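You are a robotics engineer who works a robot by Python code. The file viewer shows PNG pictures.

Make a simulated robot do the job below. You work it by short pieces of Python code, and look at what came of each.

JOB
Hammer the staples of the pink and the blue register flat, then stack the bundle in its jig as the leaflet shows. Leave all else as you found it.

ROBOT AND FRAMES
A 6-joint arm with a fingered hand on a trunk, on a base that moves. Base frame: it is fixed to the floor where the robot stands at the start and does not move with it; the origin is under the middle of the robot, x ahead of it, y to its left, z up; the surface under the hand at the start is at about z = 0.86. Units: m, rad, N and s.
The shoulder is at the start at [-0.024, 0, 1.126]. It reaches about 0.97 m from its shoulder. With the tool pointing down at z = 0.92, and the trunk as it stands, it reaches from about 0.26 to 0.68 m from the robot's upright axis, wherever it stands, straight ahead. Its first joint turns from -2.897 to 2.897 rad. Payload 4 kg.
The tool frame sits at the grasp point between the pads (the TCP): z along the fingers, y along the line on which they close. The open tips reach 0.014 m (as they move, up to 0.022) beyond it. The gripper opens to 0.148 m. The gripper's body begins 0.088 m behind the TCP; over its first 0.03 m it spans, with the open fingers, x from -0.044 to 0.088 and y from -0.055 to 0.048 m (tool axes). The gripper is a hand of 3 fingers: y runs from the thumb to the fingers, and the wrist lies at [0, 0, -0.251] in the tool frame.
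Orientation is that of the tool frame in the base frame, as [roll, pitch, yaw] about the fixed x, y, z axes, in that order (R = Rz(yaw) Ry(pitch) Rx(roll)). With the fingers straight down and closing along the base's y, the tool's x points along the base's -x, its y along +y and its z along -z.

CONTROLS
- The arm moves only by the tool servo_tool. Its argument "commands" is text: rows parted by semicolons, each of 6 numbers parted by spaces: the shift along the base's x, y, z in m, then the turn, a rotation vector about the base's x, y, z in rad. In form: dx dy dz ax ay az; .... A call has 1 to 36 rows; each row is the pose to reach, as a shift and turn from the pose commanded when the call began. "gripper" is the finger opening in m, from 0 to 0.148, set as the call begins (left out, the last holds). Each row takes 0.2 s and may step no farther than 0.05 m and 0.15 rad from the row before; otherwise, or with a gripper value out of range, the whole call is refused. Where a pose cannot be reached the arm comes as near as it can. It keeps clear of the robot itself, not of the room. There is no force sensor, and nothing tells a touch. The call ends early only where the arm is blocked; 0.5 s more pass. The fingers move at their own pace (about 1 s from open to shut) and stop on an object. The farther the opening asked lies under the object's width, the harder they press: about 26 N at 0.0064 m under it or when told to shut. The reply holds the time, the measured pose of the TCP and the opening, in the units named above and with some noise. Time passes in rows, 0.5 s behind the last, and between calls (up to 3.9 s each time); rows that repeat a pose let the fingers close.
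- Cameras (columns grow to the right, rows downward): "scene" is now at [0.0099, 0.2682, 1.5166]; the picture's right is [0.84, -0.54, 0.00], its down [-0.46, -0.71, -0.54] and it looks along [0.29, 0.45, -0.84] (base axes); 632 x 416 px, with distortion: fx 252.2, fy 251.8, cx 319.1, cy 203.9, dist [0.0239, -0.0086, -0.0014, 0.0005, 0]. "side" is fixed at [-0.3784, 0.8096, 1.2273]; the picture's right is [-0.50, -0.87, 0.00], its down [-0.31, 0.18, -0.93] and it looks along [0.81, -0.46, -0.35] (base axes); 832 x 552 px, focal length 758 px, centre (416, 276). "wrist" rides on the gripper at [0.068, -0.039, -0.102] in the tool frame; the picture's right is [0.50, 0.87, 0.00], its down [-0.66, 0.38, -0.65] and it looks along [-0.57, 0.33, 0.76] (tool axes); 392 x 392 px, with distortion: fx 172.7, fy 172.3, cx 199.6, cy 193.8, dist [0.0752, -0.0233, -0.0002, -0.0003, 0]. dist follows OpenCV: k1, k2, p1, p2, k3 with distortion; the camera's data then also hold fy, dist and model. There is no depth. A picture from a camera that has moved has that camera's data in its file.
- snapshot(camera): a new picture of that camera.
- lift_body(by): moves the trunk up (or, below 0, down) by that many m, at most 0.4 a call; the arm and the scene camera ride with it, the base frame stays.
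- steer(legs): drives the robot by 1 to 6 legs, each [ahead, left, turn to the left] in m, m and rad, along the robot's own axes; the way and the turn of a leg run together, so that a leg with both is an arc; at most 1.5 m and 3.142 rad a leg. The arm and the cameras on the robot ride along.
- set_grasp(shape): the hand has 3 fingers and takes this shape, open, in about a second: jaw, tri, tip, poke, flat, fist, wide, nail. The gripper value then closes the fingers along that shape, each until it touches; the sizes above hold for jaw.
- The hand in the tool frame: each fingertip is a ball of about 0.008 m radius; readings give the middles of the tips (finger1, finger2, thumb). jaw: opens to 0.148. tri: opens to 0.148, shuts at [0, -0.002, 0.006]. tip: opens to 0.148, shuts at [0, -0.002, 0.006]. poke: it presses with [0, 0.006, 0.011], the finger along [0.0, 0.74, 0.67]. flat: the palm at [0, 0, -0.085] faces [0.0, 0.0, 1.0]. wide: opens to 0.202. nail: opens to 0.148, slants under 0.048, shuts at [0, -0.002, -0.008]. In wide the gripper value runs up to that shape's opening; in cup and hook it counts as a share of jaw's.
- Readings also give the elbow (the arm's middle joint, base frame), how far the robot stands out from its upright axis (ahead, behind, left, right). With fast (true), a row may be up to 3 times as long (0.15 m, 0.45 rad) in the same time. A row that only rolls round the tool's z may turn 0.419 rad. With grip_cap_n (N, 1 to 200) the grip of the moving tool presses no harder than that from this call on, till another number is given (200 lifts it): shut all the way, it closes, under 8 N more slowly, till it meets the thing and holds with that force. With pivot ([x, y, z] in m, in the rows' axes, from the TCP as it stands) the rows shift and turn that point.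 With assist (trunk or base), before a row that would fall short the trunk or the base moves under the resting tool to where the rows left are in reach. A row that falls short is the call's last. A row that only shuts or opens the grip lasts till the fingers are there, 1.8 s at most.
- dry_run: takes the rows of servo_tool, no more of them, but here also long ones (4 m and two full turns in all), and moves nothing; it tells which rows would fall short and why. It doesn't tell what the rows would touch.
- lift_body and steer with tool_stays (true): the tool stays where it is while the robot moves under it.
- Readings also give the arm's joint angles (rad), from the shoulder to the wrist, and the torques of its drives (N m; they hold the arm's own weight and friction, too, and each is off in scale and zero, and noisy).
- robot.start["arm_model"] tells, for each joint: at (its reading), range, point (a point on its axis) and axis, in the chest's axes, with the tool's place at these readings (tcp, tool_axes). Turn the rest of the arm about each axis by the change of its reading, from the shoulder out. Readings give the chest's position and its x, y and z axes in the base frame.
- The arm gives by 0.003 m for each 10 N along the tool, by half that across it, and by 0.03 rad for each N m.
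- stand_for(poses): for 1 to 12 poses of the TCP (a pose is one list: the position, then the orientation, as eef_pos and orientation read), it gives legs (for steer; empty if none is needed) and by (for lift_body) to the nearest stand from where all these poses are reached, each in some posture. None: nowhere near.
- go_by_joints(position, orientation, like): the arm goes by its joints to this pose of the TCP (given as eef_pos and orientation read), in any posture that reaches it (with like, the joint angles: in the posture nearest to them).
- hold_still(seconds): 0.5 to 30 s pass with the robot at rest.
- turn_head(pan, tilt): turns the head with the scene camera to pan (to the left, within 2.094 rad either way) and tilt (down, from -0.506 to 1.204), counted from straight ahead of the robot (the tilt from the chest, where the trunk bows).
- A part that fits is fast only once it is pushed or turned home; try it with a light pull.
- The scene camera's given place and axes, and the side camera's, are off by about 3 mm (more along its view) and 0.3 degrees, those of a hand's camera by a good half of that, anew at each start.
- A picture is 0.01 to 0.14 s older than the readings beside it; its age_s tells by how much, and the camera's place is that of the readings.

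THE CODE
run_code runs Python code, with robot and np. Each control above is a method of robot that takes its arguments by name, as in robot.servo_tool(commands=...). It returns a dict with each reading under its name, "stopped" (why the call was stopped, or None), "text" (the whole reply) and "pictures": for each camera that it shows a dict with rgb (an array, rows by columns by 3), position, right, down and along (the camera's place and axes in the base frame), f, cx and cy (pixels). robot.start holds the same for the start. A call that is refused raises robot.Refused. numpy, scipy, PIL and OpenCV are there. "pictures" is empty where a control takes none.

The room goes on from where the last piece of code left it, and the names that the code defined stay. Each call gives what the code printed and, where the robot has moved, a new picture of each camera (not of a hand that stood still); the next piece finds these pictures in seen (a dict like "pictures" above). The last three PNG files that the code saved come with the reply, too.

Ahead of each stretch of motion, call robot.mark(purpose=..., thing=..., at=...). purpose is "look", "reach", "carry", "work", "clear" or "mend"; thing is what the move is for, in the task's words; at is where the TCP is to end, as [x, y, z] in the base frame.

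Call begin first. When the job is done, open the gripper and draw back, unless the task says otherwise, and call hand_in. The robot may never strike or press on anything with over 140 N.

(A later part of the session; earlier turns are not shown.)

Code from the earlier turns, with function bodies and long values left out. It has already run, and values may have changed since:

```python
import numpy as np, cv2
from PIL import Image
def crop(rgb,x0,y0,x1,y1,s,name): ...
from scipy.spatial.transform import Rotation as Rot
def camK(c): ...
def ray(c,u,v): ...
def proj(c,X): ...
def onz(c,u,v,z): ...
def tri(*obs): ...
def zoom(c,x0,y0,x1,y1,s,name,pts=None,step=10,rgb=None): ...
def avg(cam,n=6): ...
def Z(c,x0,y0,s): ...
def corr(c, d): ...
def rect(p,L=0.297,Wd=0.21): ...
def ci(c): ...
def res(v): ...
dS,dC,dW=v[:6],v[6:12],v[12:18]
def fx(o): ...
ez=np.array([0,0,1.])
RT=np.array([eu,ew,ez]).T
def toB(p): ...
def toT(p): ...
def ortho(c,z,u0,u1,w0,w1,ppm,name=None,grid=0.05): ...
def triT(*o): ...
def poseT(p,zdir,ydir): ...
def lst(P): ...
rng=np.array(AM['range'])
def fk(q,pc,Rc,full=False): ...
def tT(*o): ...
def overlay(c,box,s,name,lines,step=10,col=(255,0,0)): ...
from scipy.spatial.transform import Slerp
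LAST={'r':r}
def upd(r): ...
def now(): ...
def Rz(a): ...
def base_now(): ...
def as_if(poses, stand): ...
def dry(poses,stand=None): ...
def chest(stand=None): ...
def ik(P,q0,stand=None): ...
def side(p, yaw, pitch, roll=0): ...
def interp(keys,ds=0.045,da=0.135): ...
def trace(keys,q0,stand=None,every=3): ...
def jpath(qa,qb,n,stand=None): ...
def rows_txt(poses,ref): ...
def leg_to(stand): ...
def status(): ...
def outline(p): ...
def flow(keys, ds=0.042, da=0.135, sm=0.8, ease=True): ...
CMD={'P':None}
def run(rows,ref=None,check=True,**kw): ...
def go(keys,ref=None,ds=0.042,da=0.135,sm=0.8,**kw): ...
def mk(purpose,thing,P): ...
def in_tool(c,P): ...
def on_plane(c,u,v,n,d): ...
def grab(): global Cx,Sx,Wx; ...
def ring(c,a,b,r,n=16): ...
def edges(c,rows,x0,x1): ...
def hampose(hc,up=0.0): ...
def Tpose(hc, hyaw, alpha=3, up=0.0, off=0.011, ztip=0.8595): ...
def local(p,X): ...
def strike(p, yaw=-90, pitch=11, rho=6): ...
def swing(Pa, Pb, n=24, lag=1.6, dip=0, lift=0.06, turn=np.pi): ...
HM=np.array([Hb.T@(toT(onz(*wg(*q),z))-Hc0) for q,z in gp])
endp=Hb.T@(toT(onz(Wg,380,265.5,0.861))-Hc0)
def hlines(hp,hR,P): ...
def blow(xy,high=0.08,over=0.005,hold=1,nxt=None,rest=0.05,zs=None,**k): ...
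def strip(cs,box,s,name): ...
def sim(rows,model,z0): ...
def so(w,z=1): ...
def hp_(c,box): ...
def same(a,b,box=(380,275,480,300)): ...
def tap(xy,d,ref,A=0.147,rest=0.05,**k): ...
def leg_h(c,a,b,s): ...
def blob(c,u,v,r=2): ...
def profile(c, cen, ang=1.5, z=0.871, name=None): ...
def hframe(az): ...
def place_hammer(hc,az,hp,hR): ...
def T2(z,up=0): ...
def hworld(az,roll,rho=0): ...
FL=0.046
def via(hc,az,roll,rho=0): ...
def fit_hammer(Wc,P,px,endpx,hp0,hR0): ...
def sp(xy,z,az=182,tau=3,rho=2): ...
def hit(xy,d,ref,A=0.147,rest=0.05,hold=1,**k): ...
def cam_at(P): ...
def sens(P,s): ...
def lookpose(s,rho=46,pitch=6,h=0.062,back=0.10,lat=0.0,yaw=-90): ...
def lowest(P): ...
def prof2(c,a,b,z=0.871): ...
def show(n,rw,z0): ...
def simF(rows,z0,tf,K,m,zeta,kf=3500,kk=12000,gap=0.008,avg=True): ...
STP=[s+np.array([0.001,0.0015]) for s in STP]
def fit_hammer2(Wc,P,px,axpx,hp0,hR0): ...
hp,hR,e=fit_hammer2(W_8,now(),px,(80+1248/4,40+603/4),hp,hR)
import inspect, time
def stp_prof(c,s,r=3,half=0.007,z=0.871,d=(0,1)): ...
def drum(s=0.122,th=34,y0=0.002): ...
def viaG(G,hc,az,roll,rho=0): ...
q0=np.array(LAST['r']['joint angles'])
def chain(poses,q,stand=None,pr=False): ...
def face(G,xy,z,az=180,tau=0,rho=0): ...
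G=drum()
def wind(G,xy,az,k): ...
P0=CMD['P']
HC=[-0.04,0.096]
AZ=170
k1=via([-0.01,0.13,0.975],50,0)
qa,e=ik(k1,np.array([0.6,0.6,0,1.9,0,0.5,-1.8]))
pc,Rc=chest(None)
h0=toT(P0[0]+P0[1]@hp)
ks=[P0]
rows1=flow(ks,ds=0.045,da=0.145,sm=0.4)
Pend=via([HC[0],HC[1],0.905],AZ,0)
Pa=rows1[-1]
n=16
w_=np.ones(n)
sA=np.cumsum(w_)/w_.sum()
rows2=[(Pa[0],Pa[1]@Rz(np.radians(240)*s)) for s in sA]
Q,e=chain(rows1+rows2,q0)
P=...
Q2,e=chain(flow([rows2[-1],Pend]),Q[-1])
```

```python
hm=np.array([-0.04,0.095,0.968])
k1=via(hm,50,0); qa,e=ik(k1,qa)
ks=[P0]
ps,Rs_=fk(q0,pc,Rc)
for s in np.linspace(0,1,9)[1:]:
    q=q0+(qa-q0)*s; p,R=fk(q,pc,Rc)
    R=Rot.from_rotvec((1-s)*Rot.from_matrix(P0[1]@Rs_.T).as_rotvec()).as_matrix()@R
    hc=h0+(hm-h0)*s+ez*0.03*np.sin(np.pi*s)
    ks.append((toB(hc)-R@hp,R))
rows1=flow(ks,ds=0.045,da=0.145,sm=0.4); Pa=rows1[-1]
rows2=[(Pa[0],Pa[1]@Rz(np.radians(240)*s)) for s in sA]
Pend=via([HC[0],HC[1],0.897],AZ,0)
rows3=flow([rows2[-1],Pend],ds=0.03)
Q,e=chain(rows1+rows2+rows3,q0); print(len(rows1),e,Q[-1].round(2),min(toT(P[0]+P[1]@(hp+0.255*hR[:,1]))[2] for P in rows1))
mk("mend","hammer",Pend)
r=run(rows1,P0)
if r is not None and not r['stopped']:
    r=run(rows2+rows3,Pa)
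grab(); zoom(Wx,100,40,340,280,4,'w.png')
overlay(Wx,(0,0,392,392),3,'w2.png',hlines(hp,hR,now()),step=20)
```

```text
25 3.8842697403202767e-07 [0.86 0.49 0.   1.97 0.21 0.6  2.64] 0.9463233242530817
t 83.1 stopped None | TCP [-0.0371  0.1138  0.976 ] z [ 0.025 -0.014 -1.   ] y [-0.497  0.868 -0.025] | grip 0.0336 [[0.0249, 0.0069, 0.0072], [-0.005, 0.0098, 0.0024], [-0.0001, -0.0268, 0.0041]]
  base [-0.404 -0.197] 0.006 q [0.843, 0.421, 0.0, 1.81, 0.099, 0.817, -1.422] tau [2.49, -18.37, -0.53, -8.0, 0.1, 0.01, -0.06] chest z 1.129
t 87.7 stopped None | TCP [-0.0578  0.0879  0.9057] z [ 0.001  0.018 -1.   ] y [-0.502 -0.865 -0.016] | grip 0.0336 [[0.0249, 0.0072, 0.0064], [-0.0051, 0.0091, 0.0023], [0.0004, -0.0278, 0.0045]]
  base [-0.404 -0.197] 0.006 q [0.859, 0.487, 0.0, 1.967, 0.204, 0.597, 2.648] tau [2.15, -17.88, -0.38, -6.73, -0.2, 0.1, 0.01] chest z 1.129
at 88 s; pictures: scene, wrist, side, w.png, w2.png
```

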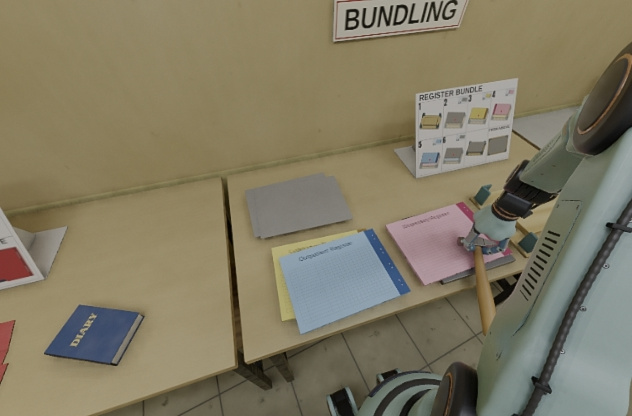

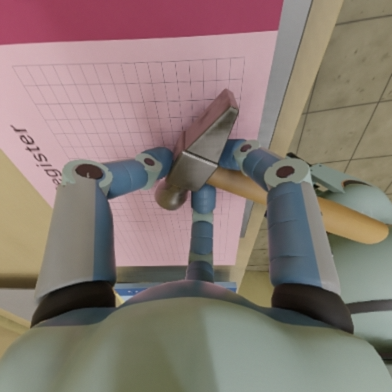

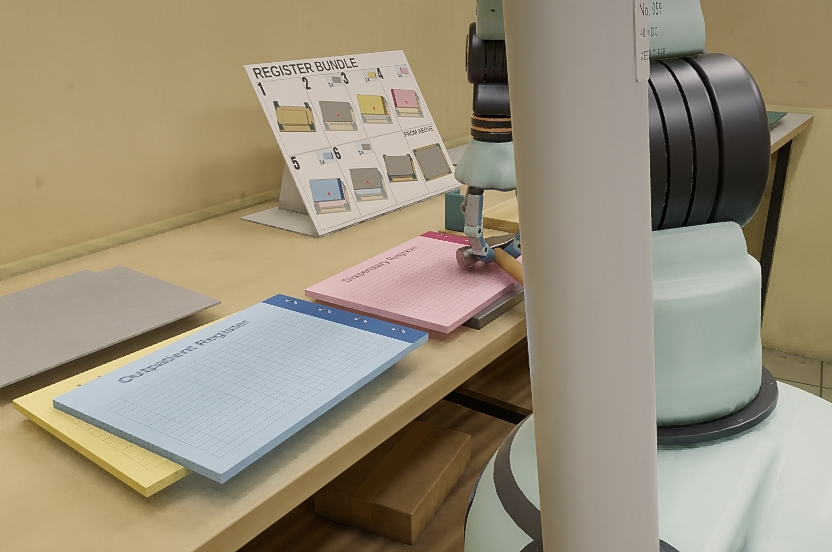

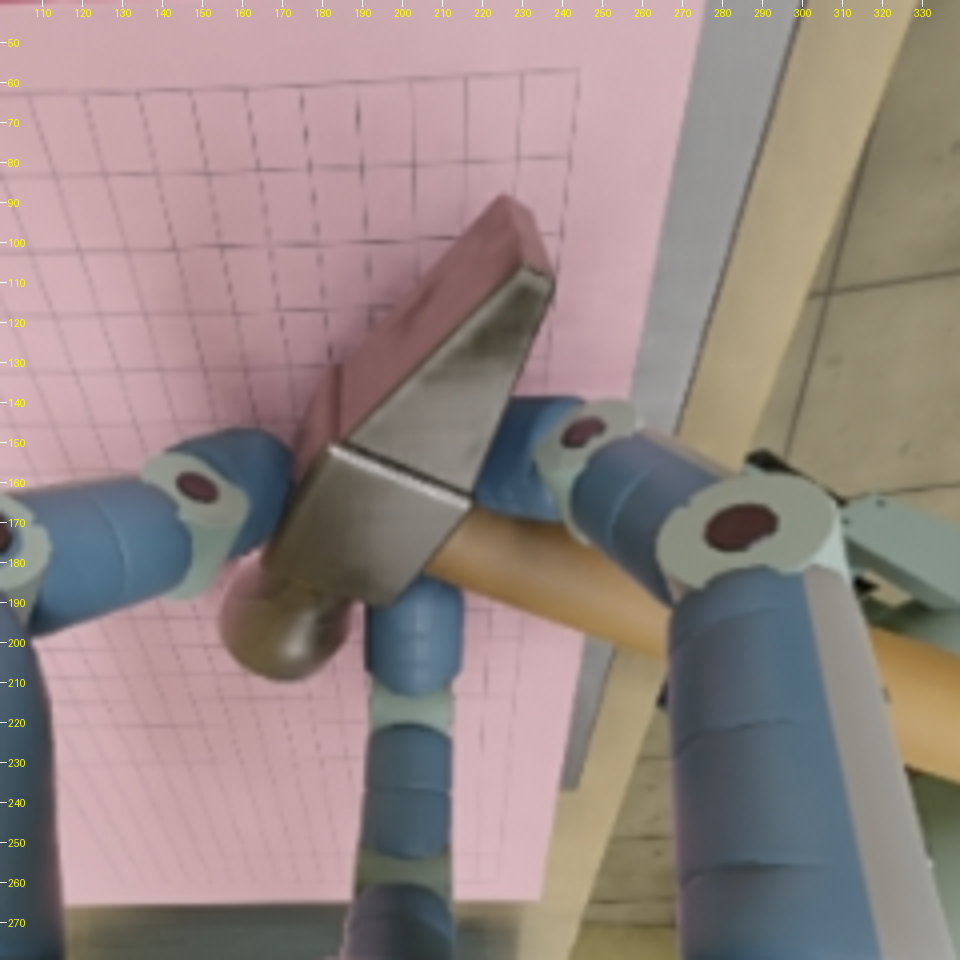

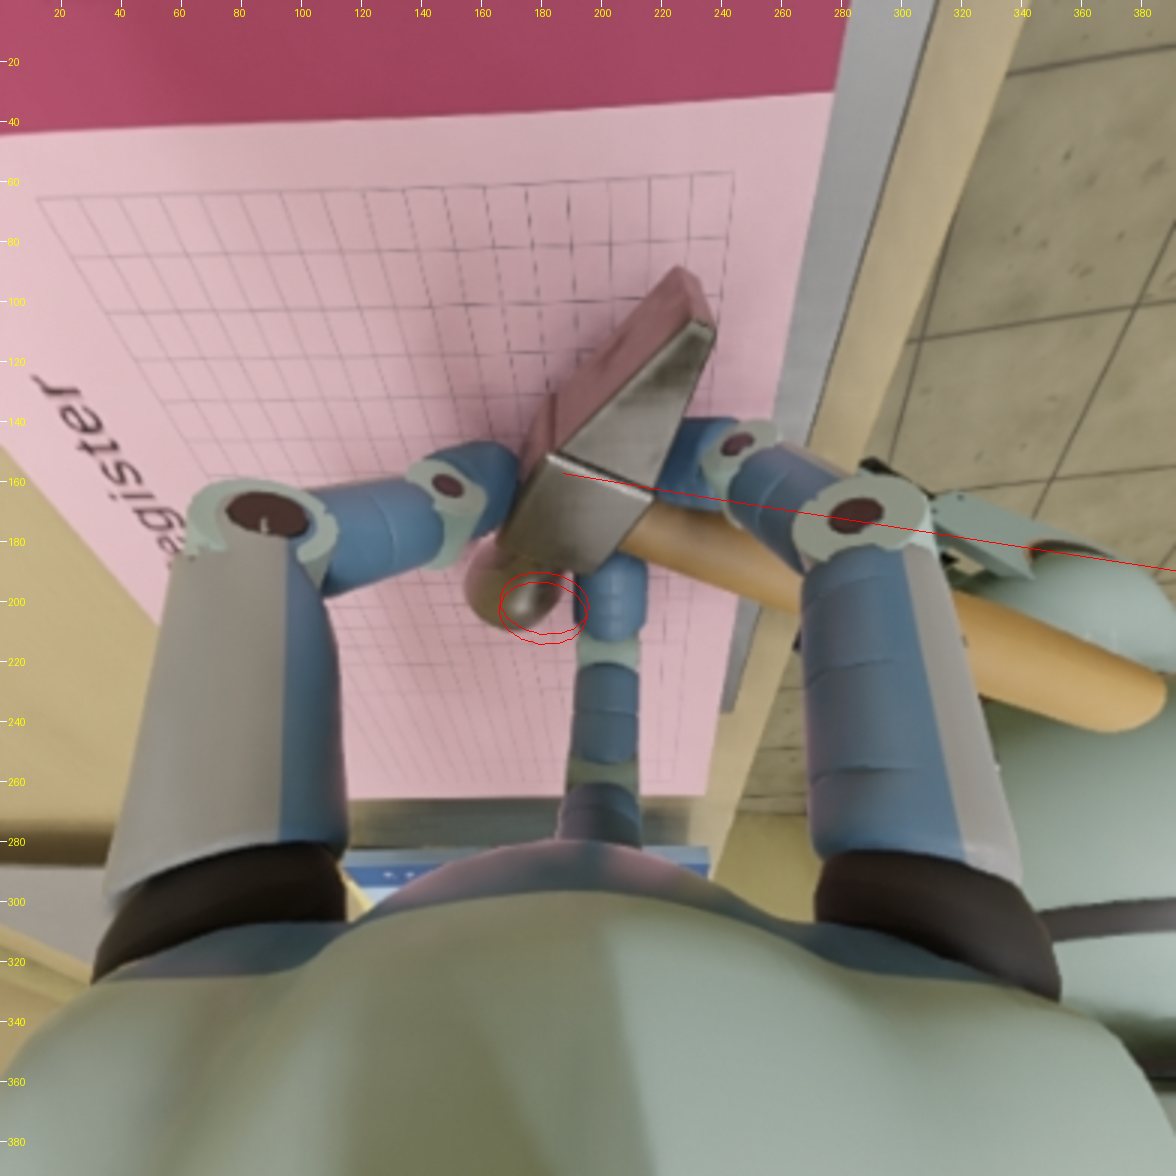

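```python
px8=np.array([(182.5,151.0),(217,165.5),(196.5,190.5),(166,177.5),(231,107),(237.5,110),(225,88),(183,130.5)])+0.5
P=now()
hp2,hR2,res=fit_hammer(Wx,P,px8,(378,234.5),hp,hR)
hp2,hR2,res=fit_hammer(Wx,P,px8,(378,234.5),hp2,hR2)
print(hp2.round(4),hR2.round(3),res)
print(toT(P[0]+P[1]@hp2).round(4),(RT.T@P[1]@hR2).round(3),toT(P[0]+P[1]@(hp2+0.255*hR2[:,1])).round(4))
print(HM,endp)
overlay(Cx,(430,200,550,350),7,'c.png',hlines(hp2,hR2,P))
overlay(Sx,(430,200,550,310),8,'s.png',hlines(hp2,hR2,P))
```

```text
[ 0.0076 -0.0111  0.0094] [[-0.983  0.048 -0.175]
 [ 0.029  0.994  0.109]
 [ 0.179  0.102 -0.978]] [ 0.9 -1.6  0.3 -1.8 -0.3 -0.2 -1.5  2.6 -1.4 -0.1  0.9  1.5  0.5  0.2
  0.3 -0.7  0.2 -0.1 -0.1  0.1  0.3]
[-0.0457  0.0938  0.8964] [[-0.865 -0.457 -0.207]
 [ 0.472 -0.881 -0.024]
 [-0.172 -0.118  0.978]] [-0.1623 -0.1309  0.8662]
[[-0.01617994 -0.01108434  0.0105    ]
 [-0.01591073  0.01296058  0.0105    ]
 [ 0.0153874   0.01359422  0.0105    ]
 [ 0.01527878 -0.01205598  0.0105    ]
 [-0.04906604 -0.00158276  0.0105    ]
 [-0.04920127  0.00349036  0.0105    ]
 [-0.04855444 -0.00127351 -0.0105    ]
 [-0.01504132 -0.01167687 -0.0105    ]] [0.00155462 0.25579712 0.0005    ]
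at 88 s; pictures: c.png, s.png
```

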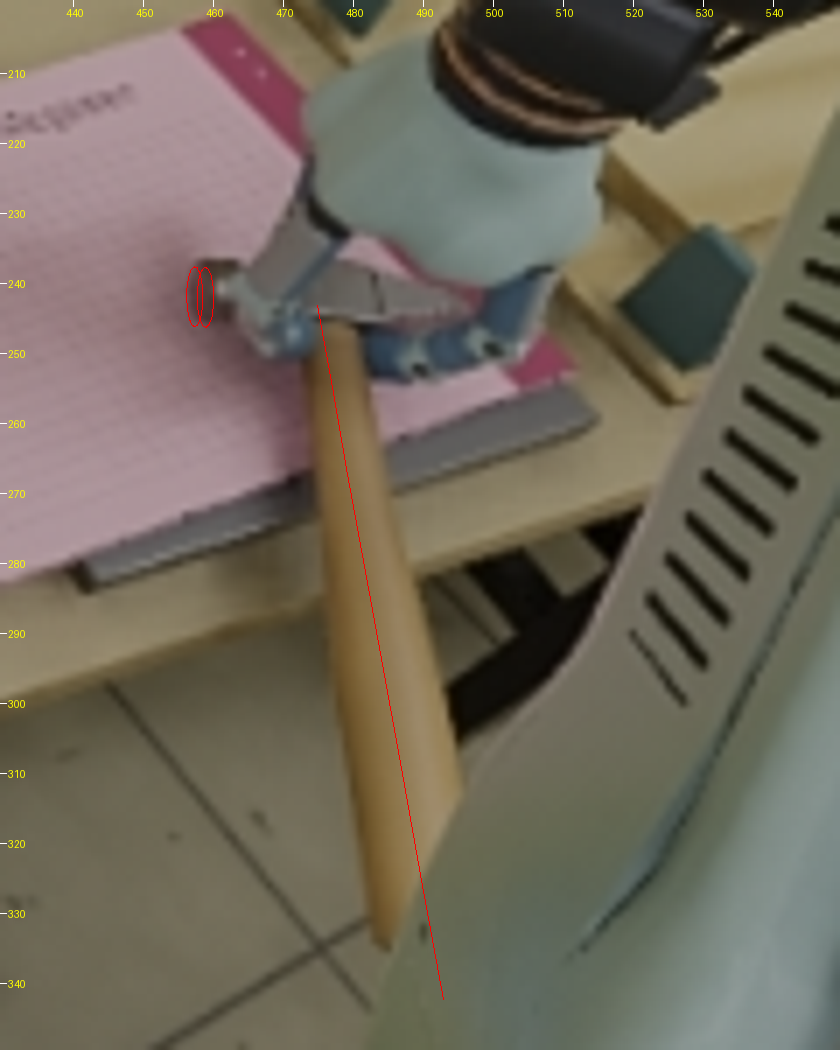

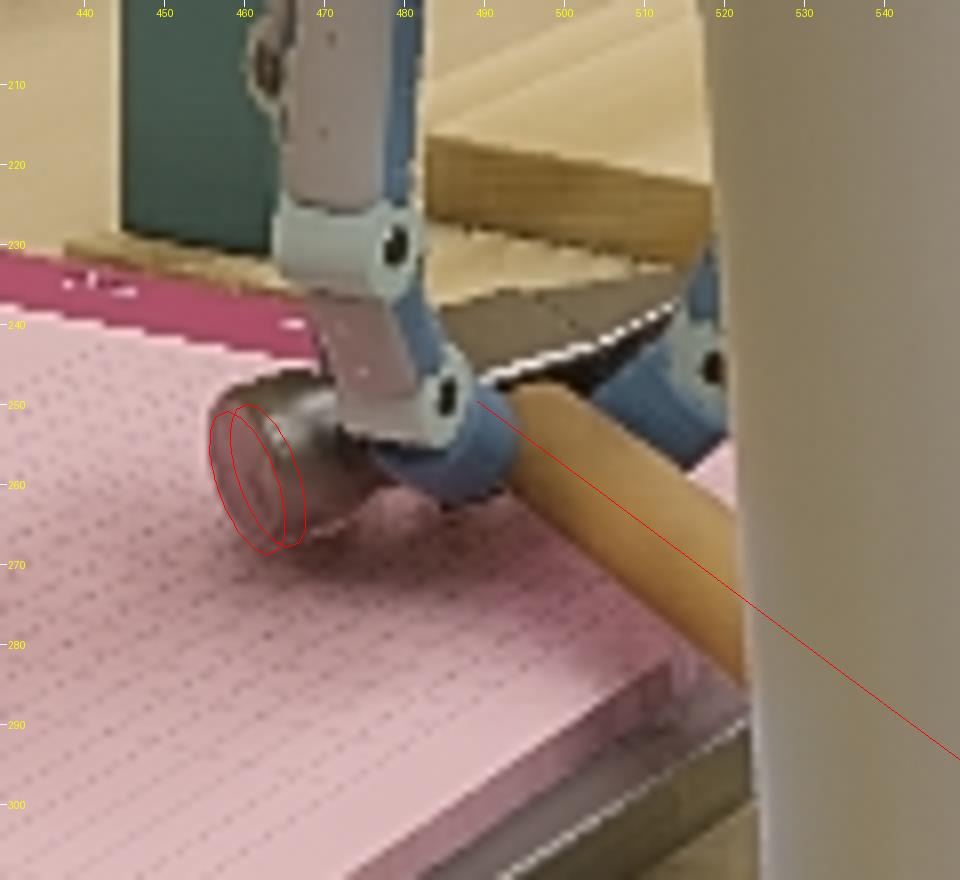

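```python
hp,hR=hp2,hR2
Pl=via([HC[0],HC[1],0.8835],AZ,0)
print([toT(Pl[0]+Pl[1]@np.array(t)).round(4) for t in LAST['r']['fingertips']],[toT(Pl[0]+Pl[1]@np.array(t)).round(4) for t in([0.036,0.021,0.006],[-0.036,0.021,0.006],[0,-0.042,0.006])])
Pm=via([HC[0],HC[1],0.893],AZ,0)
mk("mend","hammer",Pl)
rows=flow([CMD['P'],Pm],ds=0.02,da=0.10,sm=0.3)+[via([HC[0],HC[1],0.887],AZ,0),Pl]
r=run(rows,CMD['P'])
grab(); overlay(Sx,(430,200,550,310),8,'s.png',hlines(hp,hR,now()));overlay(Wx,(0,0,392,392),2,'w2.png',hlines(hp,hR,now()),step=20)
```

```text
[array([-0.0264,  0.0747,  0.8854]), array([-0.0548,  0.0796,  0.8949]), array([-0.0426,  0.1142,  0.8877])] [array([-0.0185,  0.0588,  0.8853]), array([-0.0876,  0.0745,  0.898 ]), array([-0.0404,  0.128 ,  0.8848])]
t 89.8 stopped None | TCP [-0.047   0.0873  0.8963] z [-0.197 -0.071 -0.978] y [-0.199 -0.974  0.111] | grip 0.0338 [[0.0249, 0.0072, 0.0064], [-0.0051, 0.0091, 0.0023], [0.0004, -0.0278, 0.0045]]
  base [-0.404 -0.197] 0.006 q [0.902, 0.623, 0.0, 1.752, 0.222, 0.895, 2.293] tau [2.51, -19.42, -0.34, -6.75, -0.08, 0.44, 0.04] chest z 1.129
at 90 s; pictures: scene, wrist, side, s.png, w2.png
```

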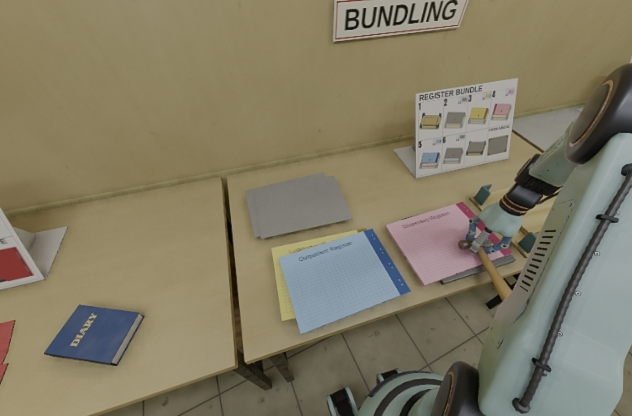

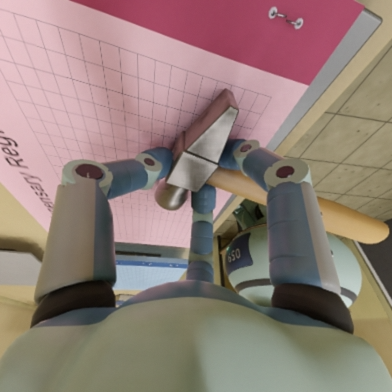

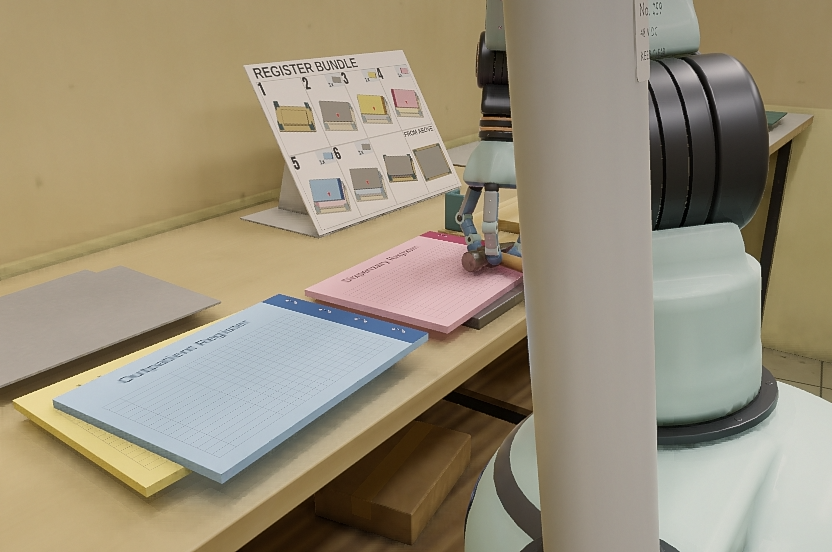

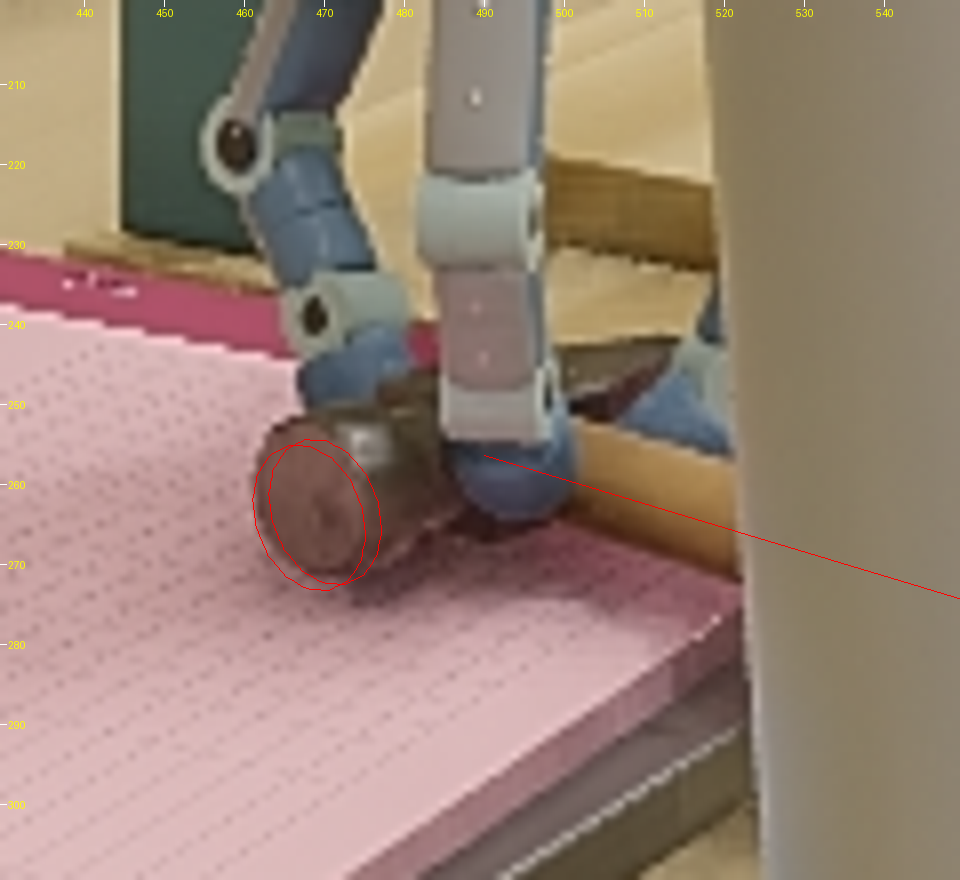

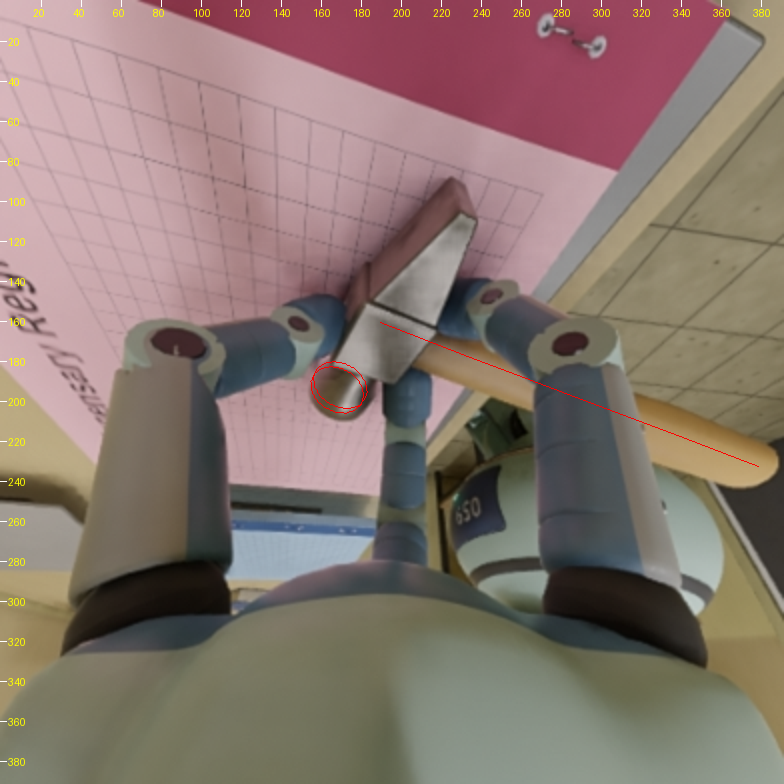

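```python
Pl2=(Pl[0]-ez*0.003,Pl[1])
r=run([Pl2],Pl)
G=drum(0.122,35)
Pg=viaG(G,[HC[0],HC[1],0.883],AZ,0)
print(toT(Pg[0]),RT.T@Pg[1])
up=(Pl2[0]+ez*0.045,Pl2[1])
F=hframe(AZ)
pre=(Pg[0]-F[:,0]*0.062+F[:,1]*0.01,Pg[1])
Rm=Slerp([0,1],Rot.from_matrix([up[1],pre[1]]))
mid=(toB([0.035,0.02,0.965]),Rm(0.5).as_matrix())
mid2=(pre[0]+ez*0.03-F[:,0]*0.01,Rm(0.92).as_matrix())
path=flow([Pl2,up,mid,mid2,pre],ds=0.03,da=0.13,sm=0.5)
Q,e=chain(path,np.array(LAST['r']['joint angles'])); print(len(path),e)
for P,q in zip(path,Q): print(toT(P[0]).round(3),q.round(2))
```

```text
t 90.5 stopped None | TCP [-0.0487  0.087   0.895 ] z [-0.194 -0.066 -0.979] y [-0.202 -0.974  0.106] | grip 0.0338 [[0.0257, 0.0087, 0.0067], [-0.0051, 0.0091, 0.0023], [0.0004, -0.0278, 0.0045]]
  base [-0.404 -0.197] 0.006 q [0.901, 0.625, 0.0, 1.754, 0.22, 0.888, 2.295] tau [1.87, -18.01, -0.33, -5.27, -0.15, 0.19, 0.05] chest z 1.129
[-0.05683675 -0.02873916  0.883     ] [[ 0.         -0.90630779 -0.42261826]
 [ 0.         -0.42261826  0.90630779]
 [-1.          0.          0.        ]]
16 2.542252576771322e-07
[-0.048  0.088  0.908] [0.9  0.6  0.   1.74 0.21 0.92 2.3 ]
[-0.044  0.085  0.935] [0.93 0.57 0.   1.73 0.24 0.99 2.28]
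[-0.032  0.075  0.942] [1.02 0.59 0.   1.7  0.35 1.06 2.19]
[-0.02   0.065  0.947] [1.09 0.62 0.   1.66 0.44 1.13 2.11]
[-0.008  0.055  0.951] [1.17 0.66 0.   1.62 0.53 1.21 2.06]
[0.004 0.045 0.955] [1.23 0.71 0.   1.58 0.6  1.29 2.02]
[0.016 0.035 0.959] [1.3  0.76 0.   1.53 0.67 1.38 1.99]
[0.028 0.026 0.962] [1.35 0.82 0.   1.48 0.73 1.46 1.98]
[0.032 0.015 0.96 ] [1.4  0.87 0.   1.47 0.8  1.53 1.97]
[0.029 0.002 0.952] [1.45 0.92 0.   1.48 0.86 1.57 1.93]
[ 0.025 -0.01   0.943] [1.49 0.97 0.   1.5  0.92 1.62 1.9 ]
[ 0.022 -0.022  0.934] [1.53 1.03 0.   1.52 0.97 1.67 1.88]
[ 0.018 -0.034  0.925] [1.57 1.09 0.   1.53 1.02 1.72 1.86]
[ 0.013 -0.046  0.915] [1.6  1.15 0.   1.54 1.06 1.77 1.84]
[ 0.006 -0.05   0.895] [1.61 1.24 0.   1.55 1.12 1.81 1.81]
[ 0.002 -0.049  0.883] [1.62 1.28 0.   1.54 1.14 1.83 1.8 ]
at 90 s; pictures: scene, wrist, side
```

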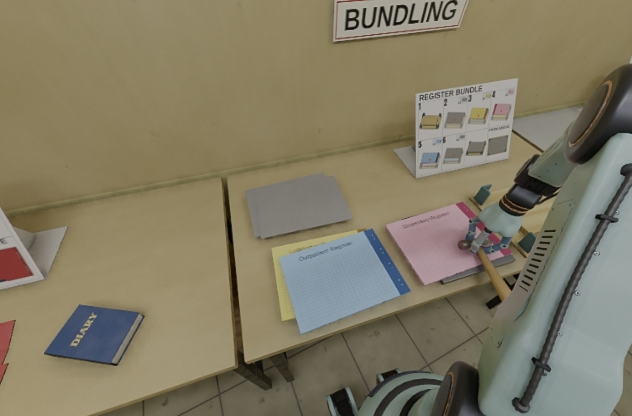

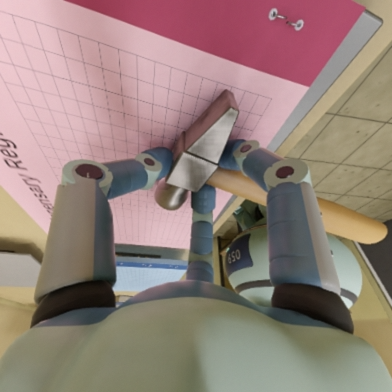

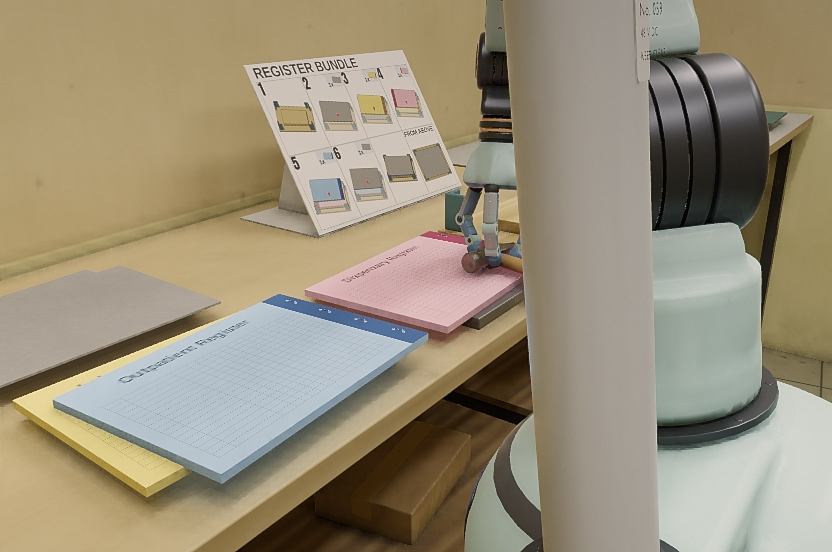

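```python
mk("mend","hammer",pre)
r=run([(Pl2[0]+ez*0.002,Pl2[1])]+path[:6],Pl2,gripper=0.064)
grab()
hpW=toB([HC[0],HC[1],0.883]); hRW=hframe(AZ); I=(np.zeros(3),np.eye(3))
overlay(Wx,(0,0,392,392),3,'w2.png',hlines(hpW,hRW,I),step=20)
overlay(Cx,(430,200,550,350),7,'c.png',hlines(hpW,hRW,I))
overlay(Sx,(430,200,550,310),8,'s.png',hlines(hpW,hRW,I))
```

```text
t 92.4 stopped None | TCP [0.0037 0.0447 0.9567] z [-0.47   0.298 -0.831] y [-0.442 -0.894 -0.07 ] | grip 0.0643 [[0.035, 0.0199, 0.0063], [-0.0342, 0.0204, 0.0053], [0.0007, -0.0404, 0.0059]]
  base [-0.404 -0.197] 0.006 q [1.234, 0.702, 0.0, 1.581, 0.595, 1.292, 2.018] tau [2.81, -18.67, -0.02, -6.2, 0.16, 0.31, -0.02] chest z 1.129
at 92 s; pictures: scene, wrist, side, w2.png, c.png, s.png
```

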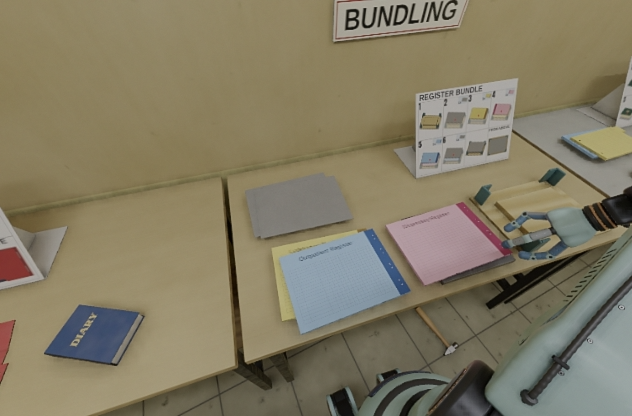

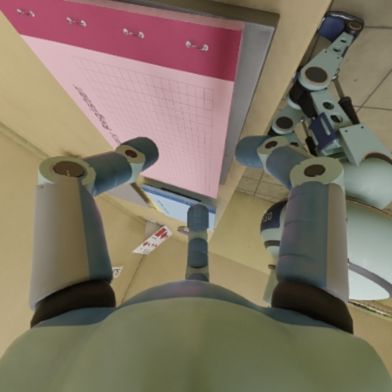

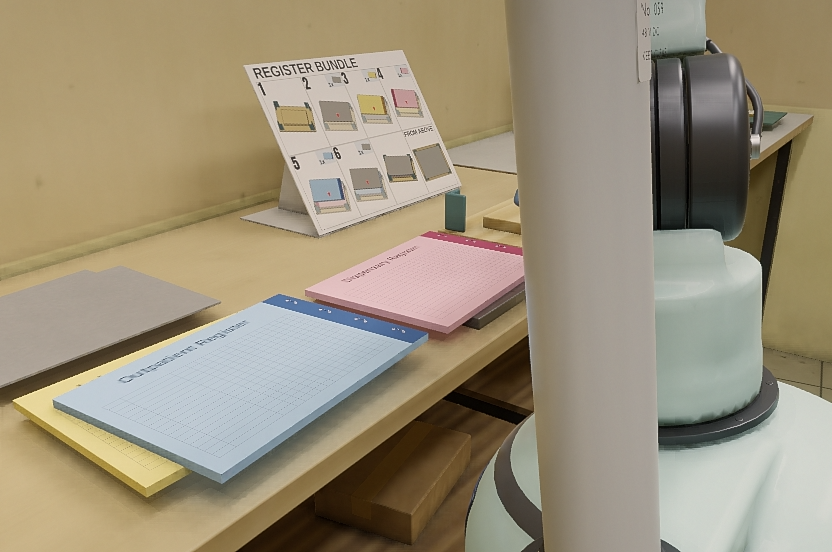

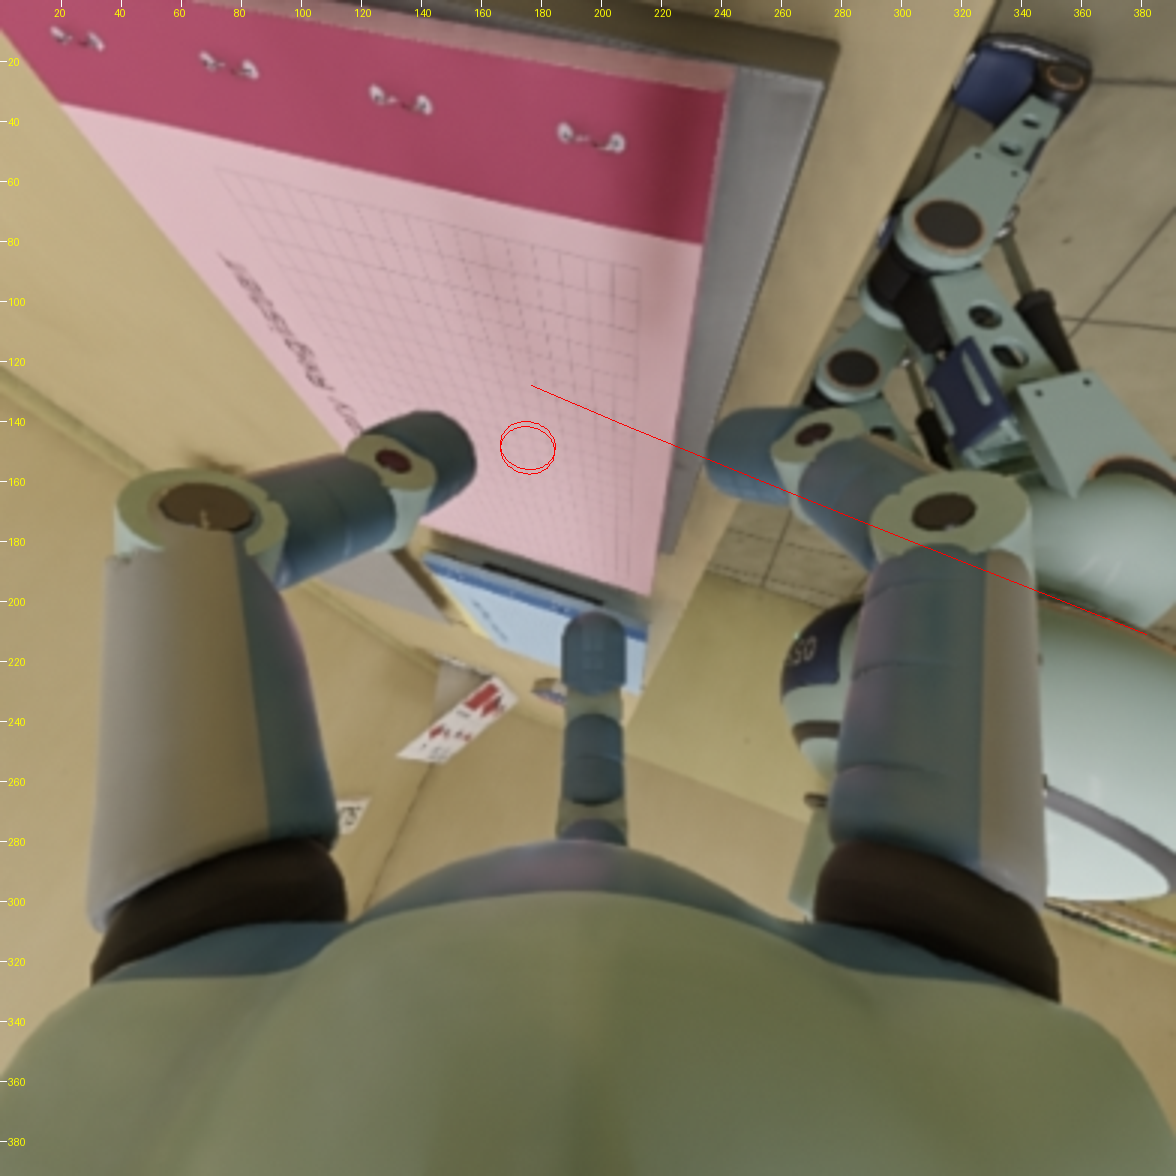

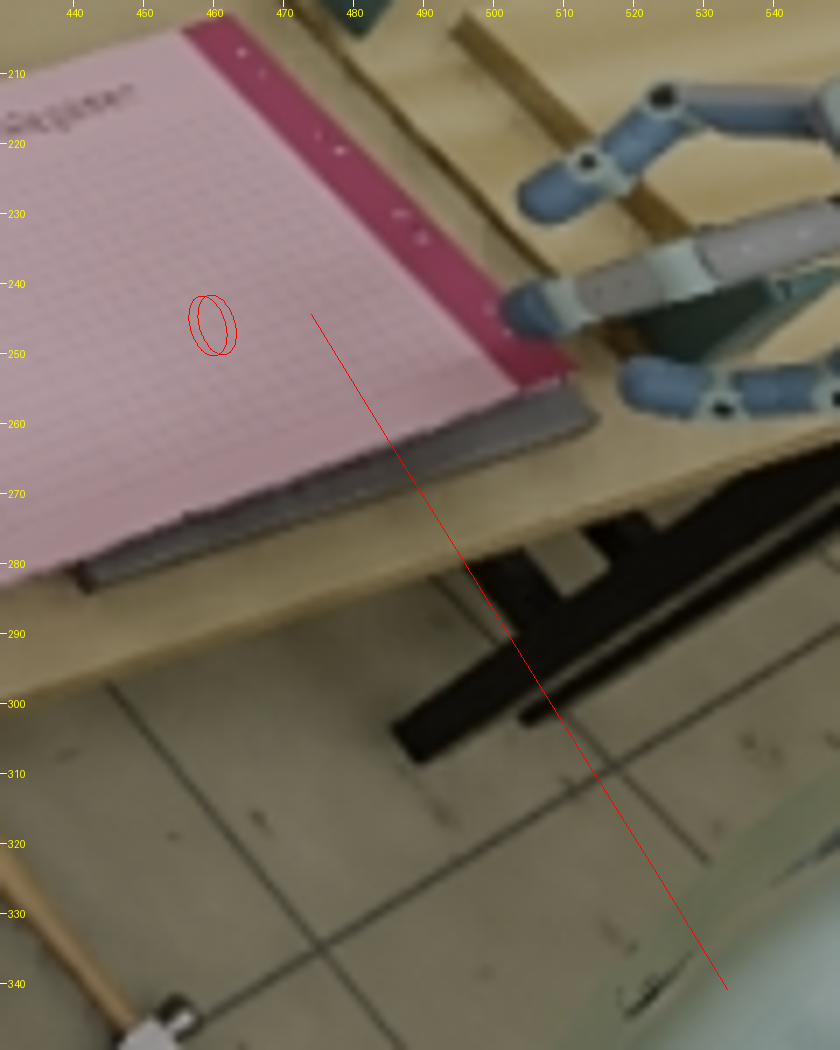

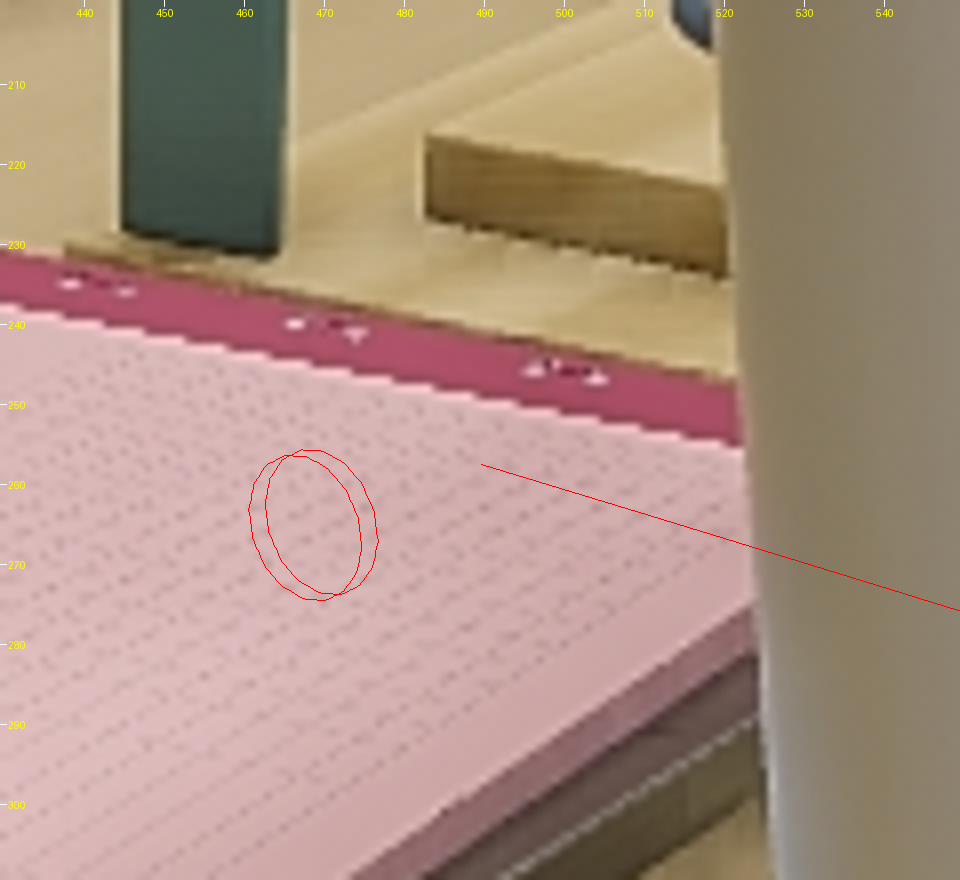

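```python
C8=corr(avg('scene',12),dC)
zoom(C8,395,290,485,380,11,'c.png')
Image.fromarray(C8['rgb']).resize((1264,832),Image.BICUBIC).save('c2.png')
ortho(C8,0.012,-0.6,0.8,-0.4,0.7,800,'o.png',grid=0.1)
print(toT(onz(C8,451,349,0.012)),toT(onz(C8,419,309,0.012)))
print(robot.start['arm_model'])
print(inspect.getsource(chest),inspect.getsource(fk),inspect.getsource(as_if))
```

```text
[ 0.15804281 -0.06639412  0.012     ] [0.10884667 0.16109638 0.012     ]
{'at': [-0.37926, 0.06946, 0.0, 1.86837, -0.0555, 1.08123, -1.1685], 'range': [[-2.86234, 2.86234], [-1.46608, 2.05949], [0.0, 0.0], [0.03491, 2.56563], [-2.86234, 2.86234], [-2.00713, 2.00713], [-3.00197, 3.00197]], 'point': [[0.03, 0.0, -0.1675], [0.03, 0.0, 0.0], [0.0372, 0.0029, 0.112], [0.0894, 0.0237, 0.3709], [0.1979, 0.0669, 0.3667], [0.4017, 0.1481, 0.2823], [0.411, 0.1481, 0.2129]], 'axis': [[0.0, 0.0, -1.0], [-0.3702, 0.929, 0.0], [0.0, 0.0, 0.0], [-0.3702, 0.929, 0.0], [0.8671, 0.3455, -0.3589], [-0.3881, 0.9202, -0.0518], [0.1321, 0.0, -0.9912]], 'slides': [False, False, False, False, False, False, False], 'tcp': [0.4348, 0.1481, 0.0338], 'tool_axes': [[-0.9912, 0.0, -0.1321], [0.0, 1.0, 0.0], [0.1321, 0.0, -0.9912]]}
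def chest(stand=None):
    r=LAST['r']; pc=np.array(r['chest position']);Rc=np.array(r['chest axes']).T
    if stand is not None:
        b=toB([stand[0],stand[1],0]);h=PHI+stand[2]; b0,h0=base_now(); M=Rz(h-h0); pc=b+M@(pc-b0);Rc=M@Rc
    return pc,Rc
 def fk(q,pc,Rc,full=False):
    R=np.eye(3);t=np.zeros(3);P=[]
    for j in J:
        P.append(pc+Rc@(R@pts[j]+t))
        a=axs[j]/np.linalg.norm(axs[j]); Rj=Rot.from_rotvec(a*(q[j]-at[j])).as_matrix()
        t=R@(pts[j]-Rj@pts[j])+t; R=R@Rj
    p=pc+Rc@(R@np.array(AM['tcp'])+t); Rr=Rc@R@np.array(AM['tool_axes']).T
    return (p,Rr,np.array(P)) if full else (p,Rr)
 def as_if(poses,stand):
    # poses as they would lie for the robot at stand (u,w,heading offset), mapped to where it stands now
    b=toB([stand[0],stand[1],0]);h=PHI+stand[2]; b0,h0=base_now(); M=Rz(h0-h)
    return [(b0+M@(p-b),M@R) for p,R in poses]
at 92 s; pictures: c.png, c2.png, o.png
```

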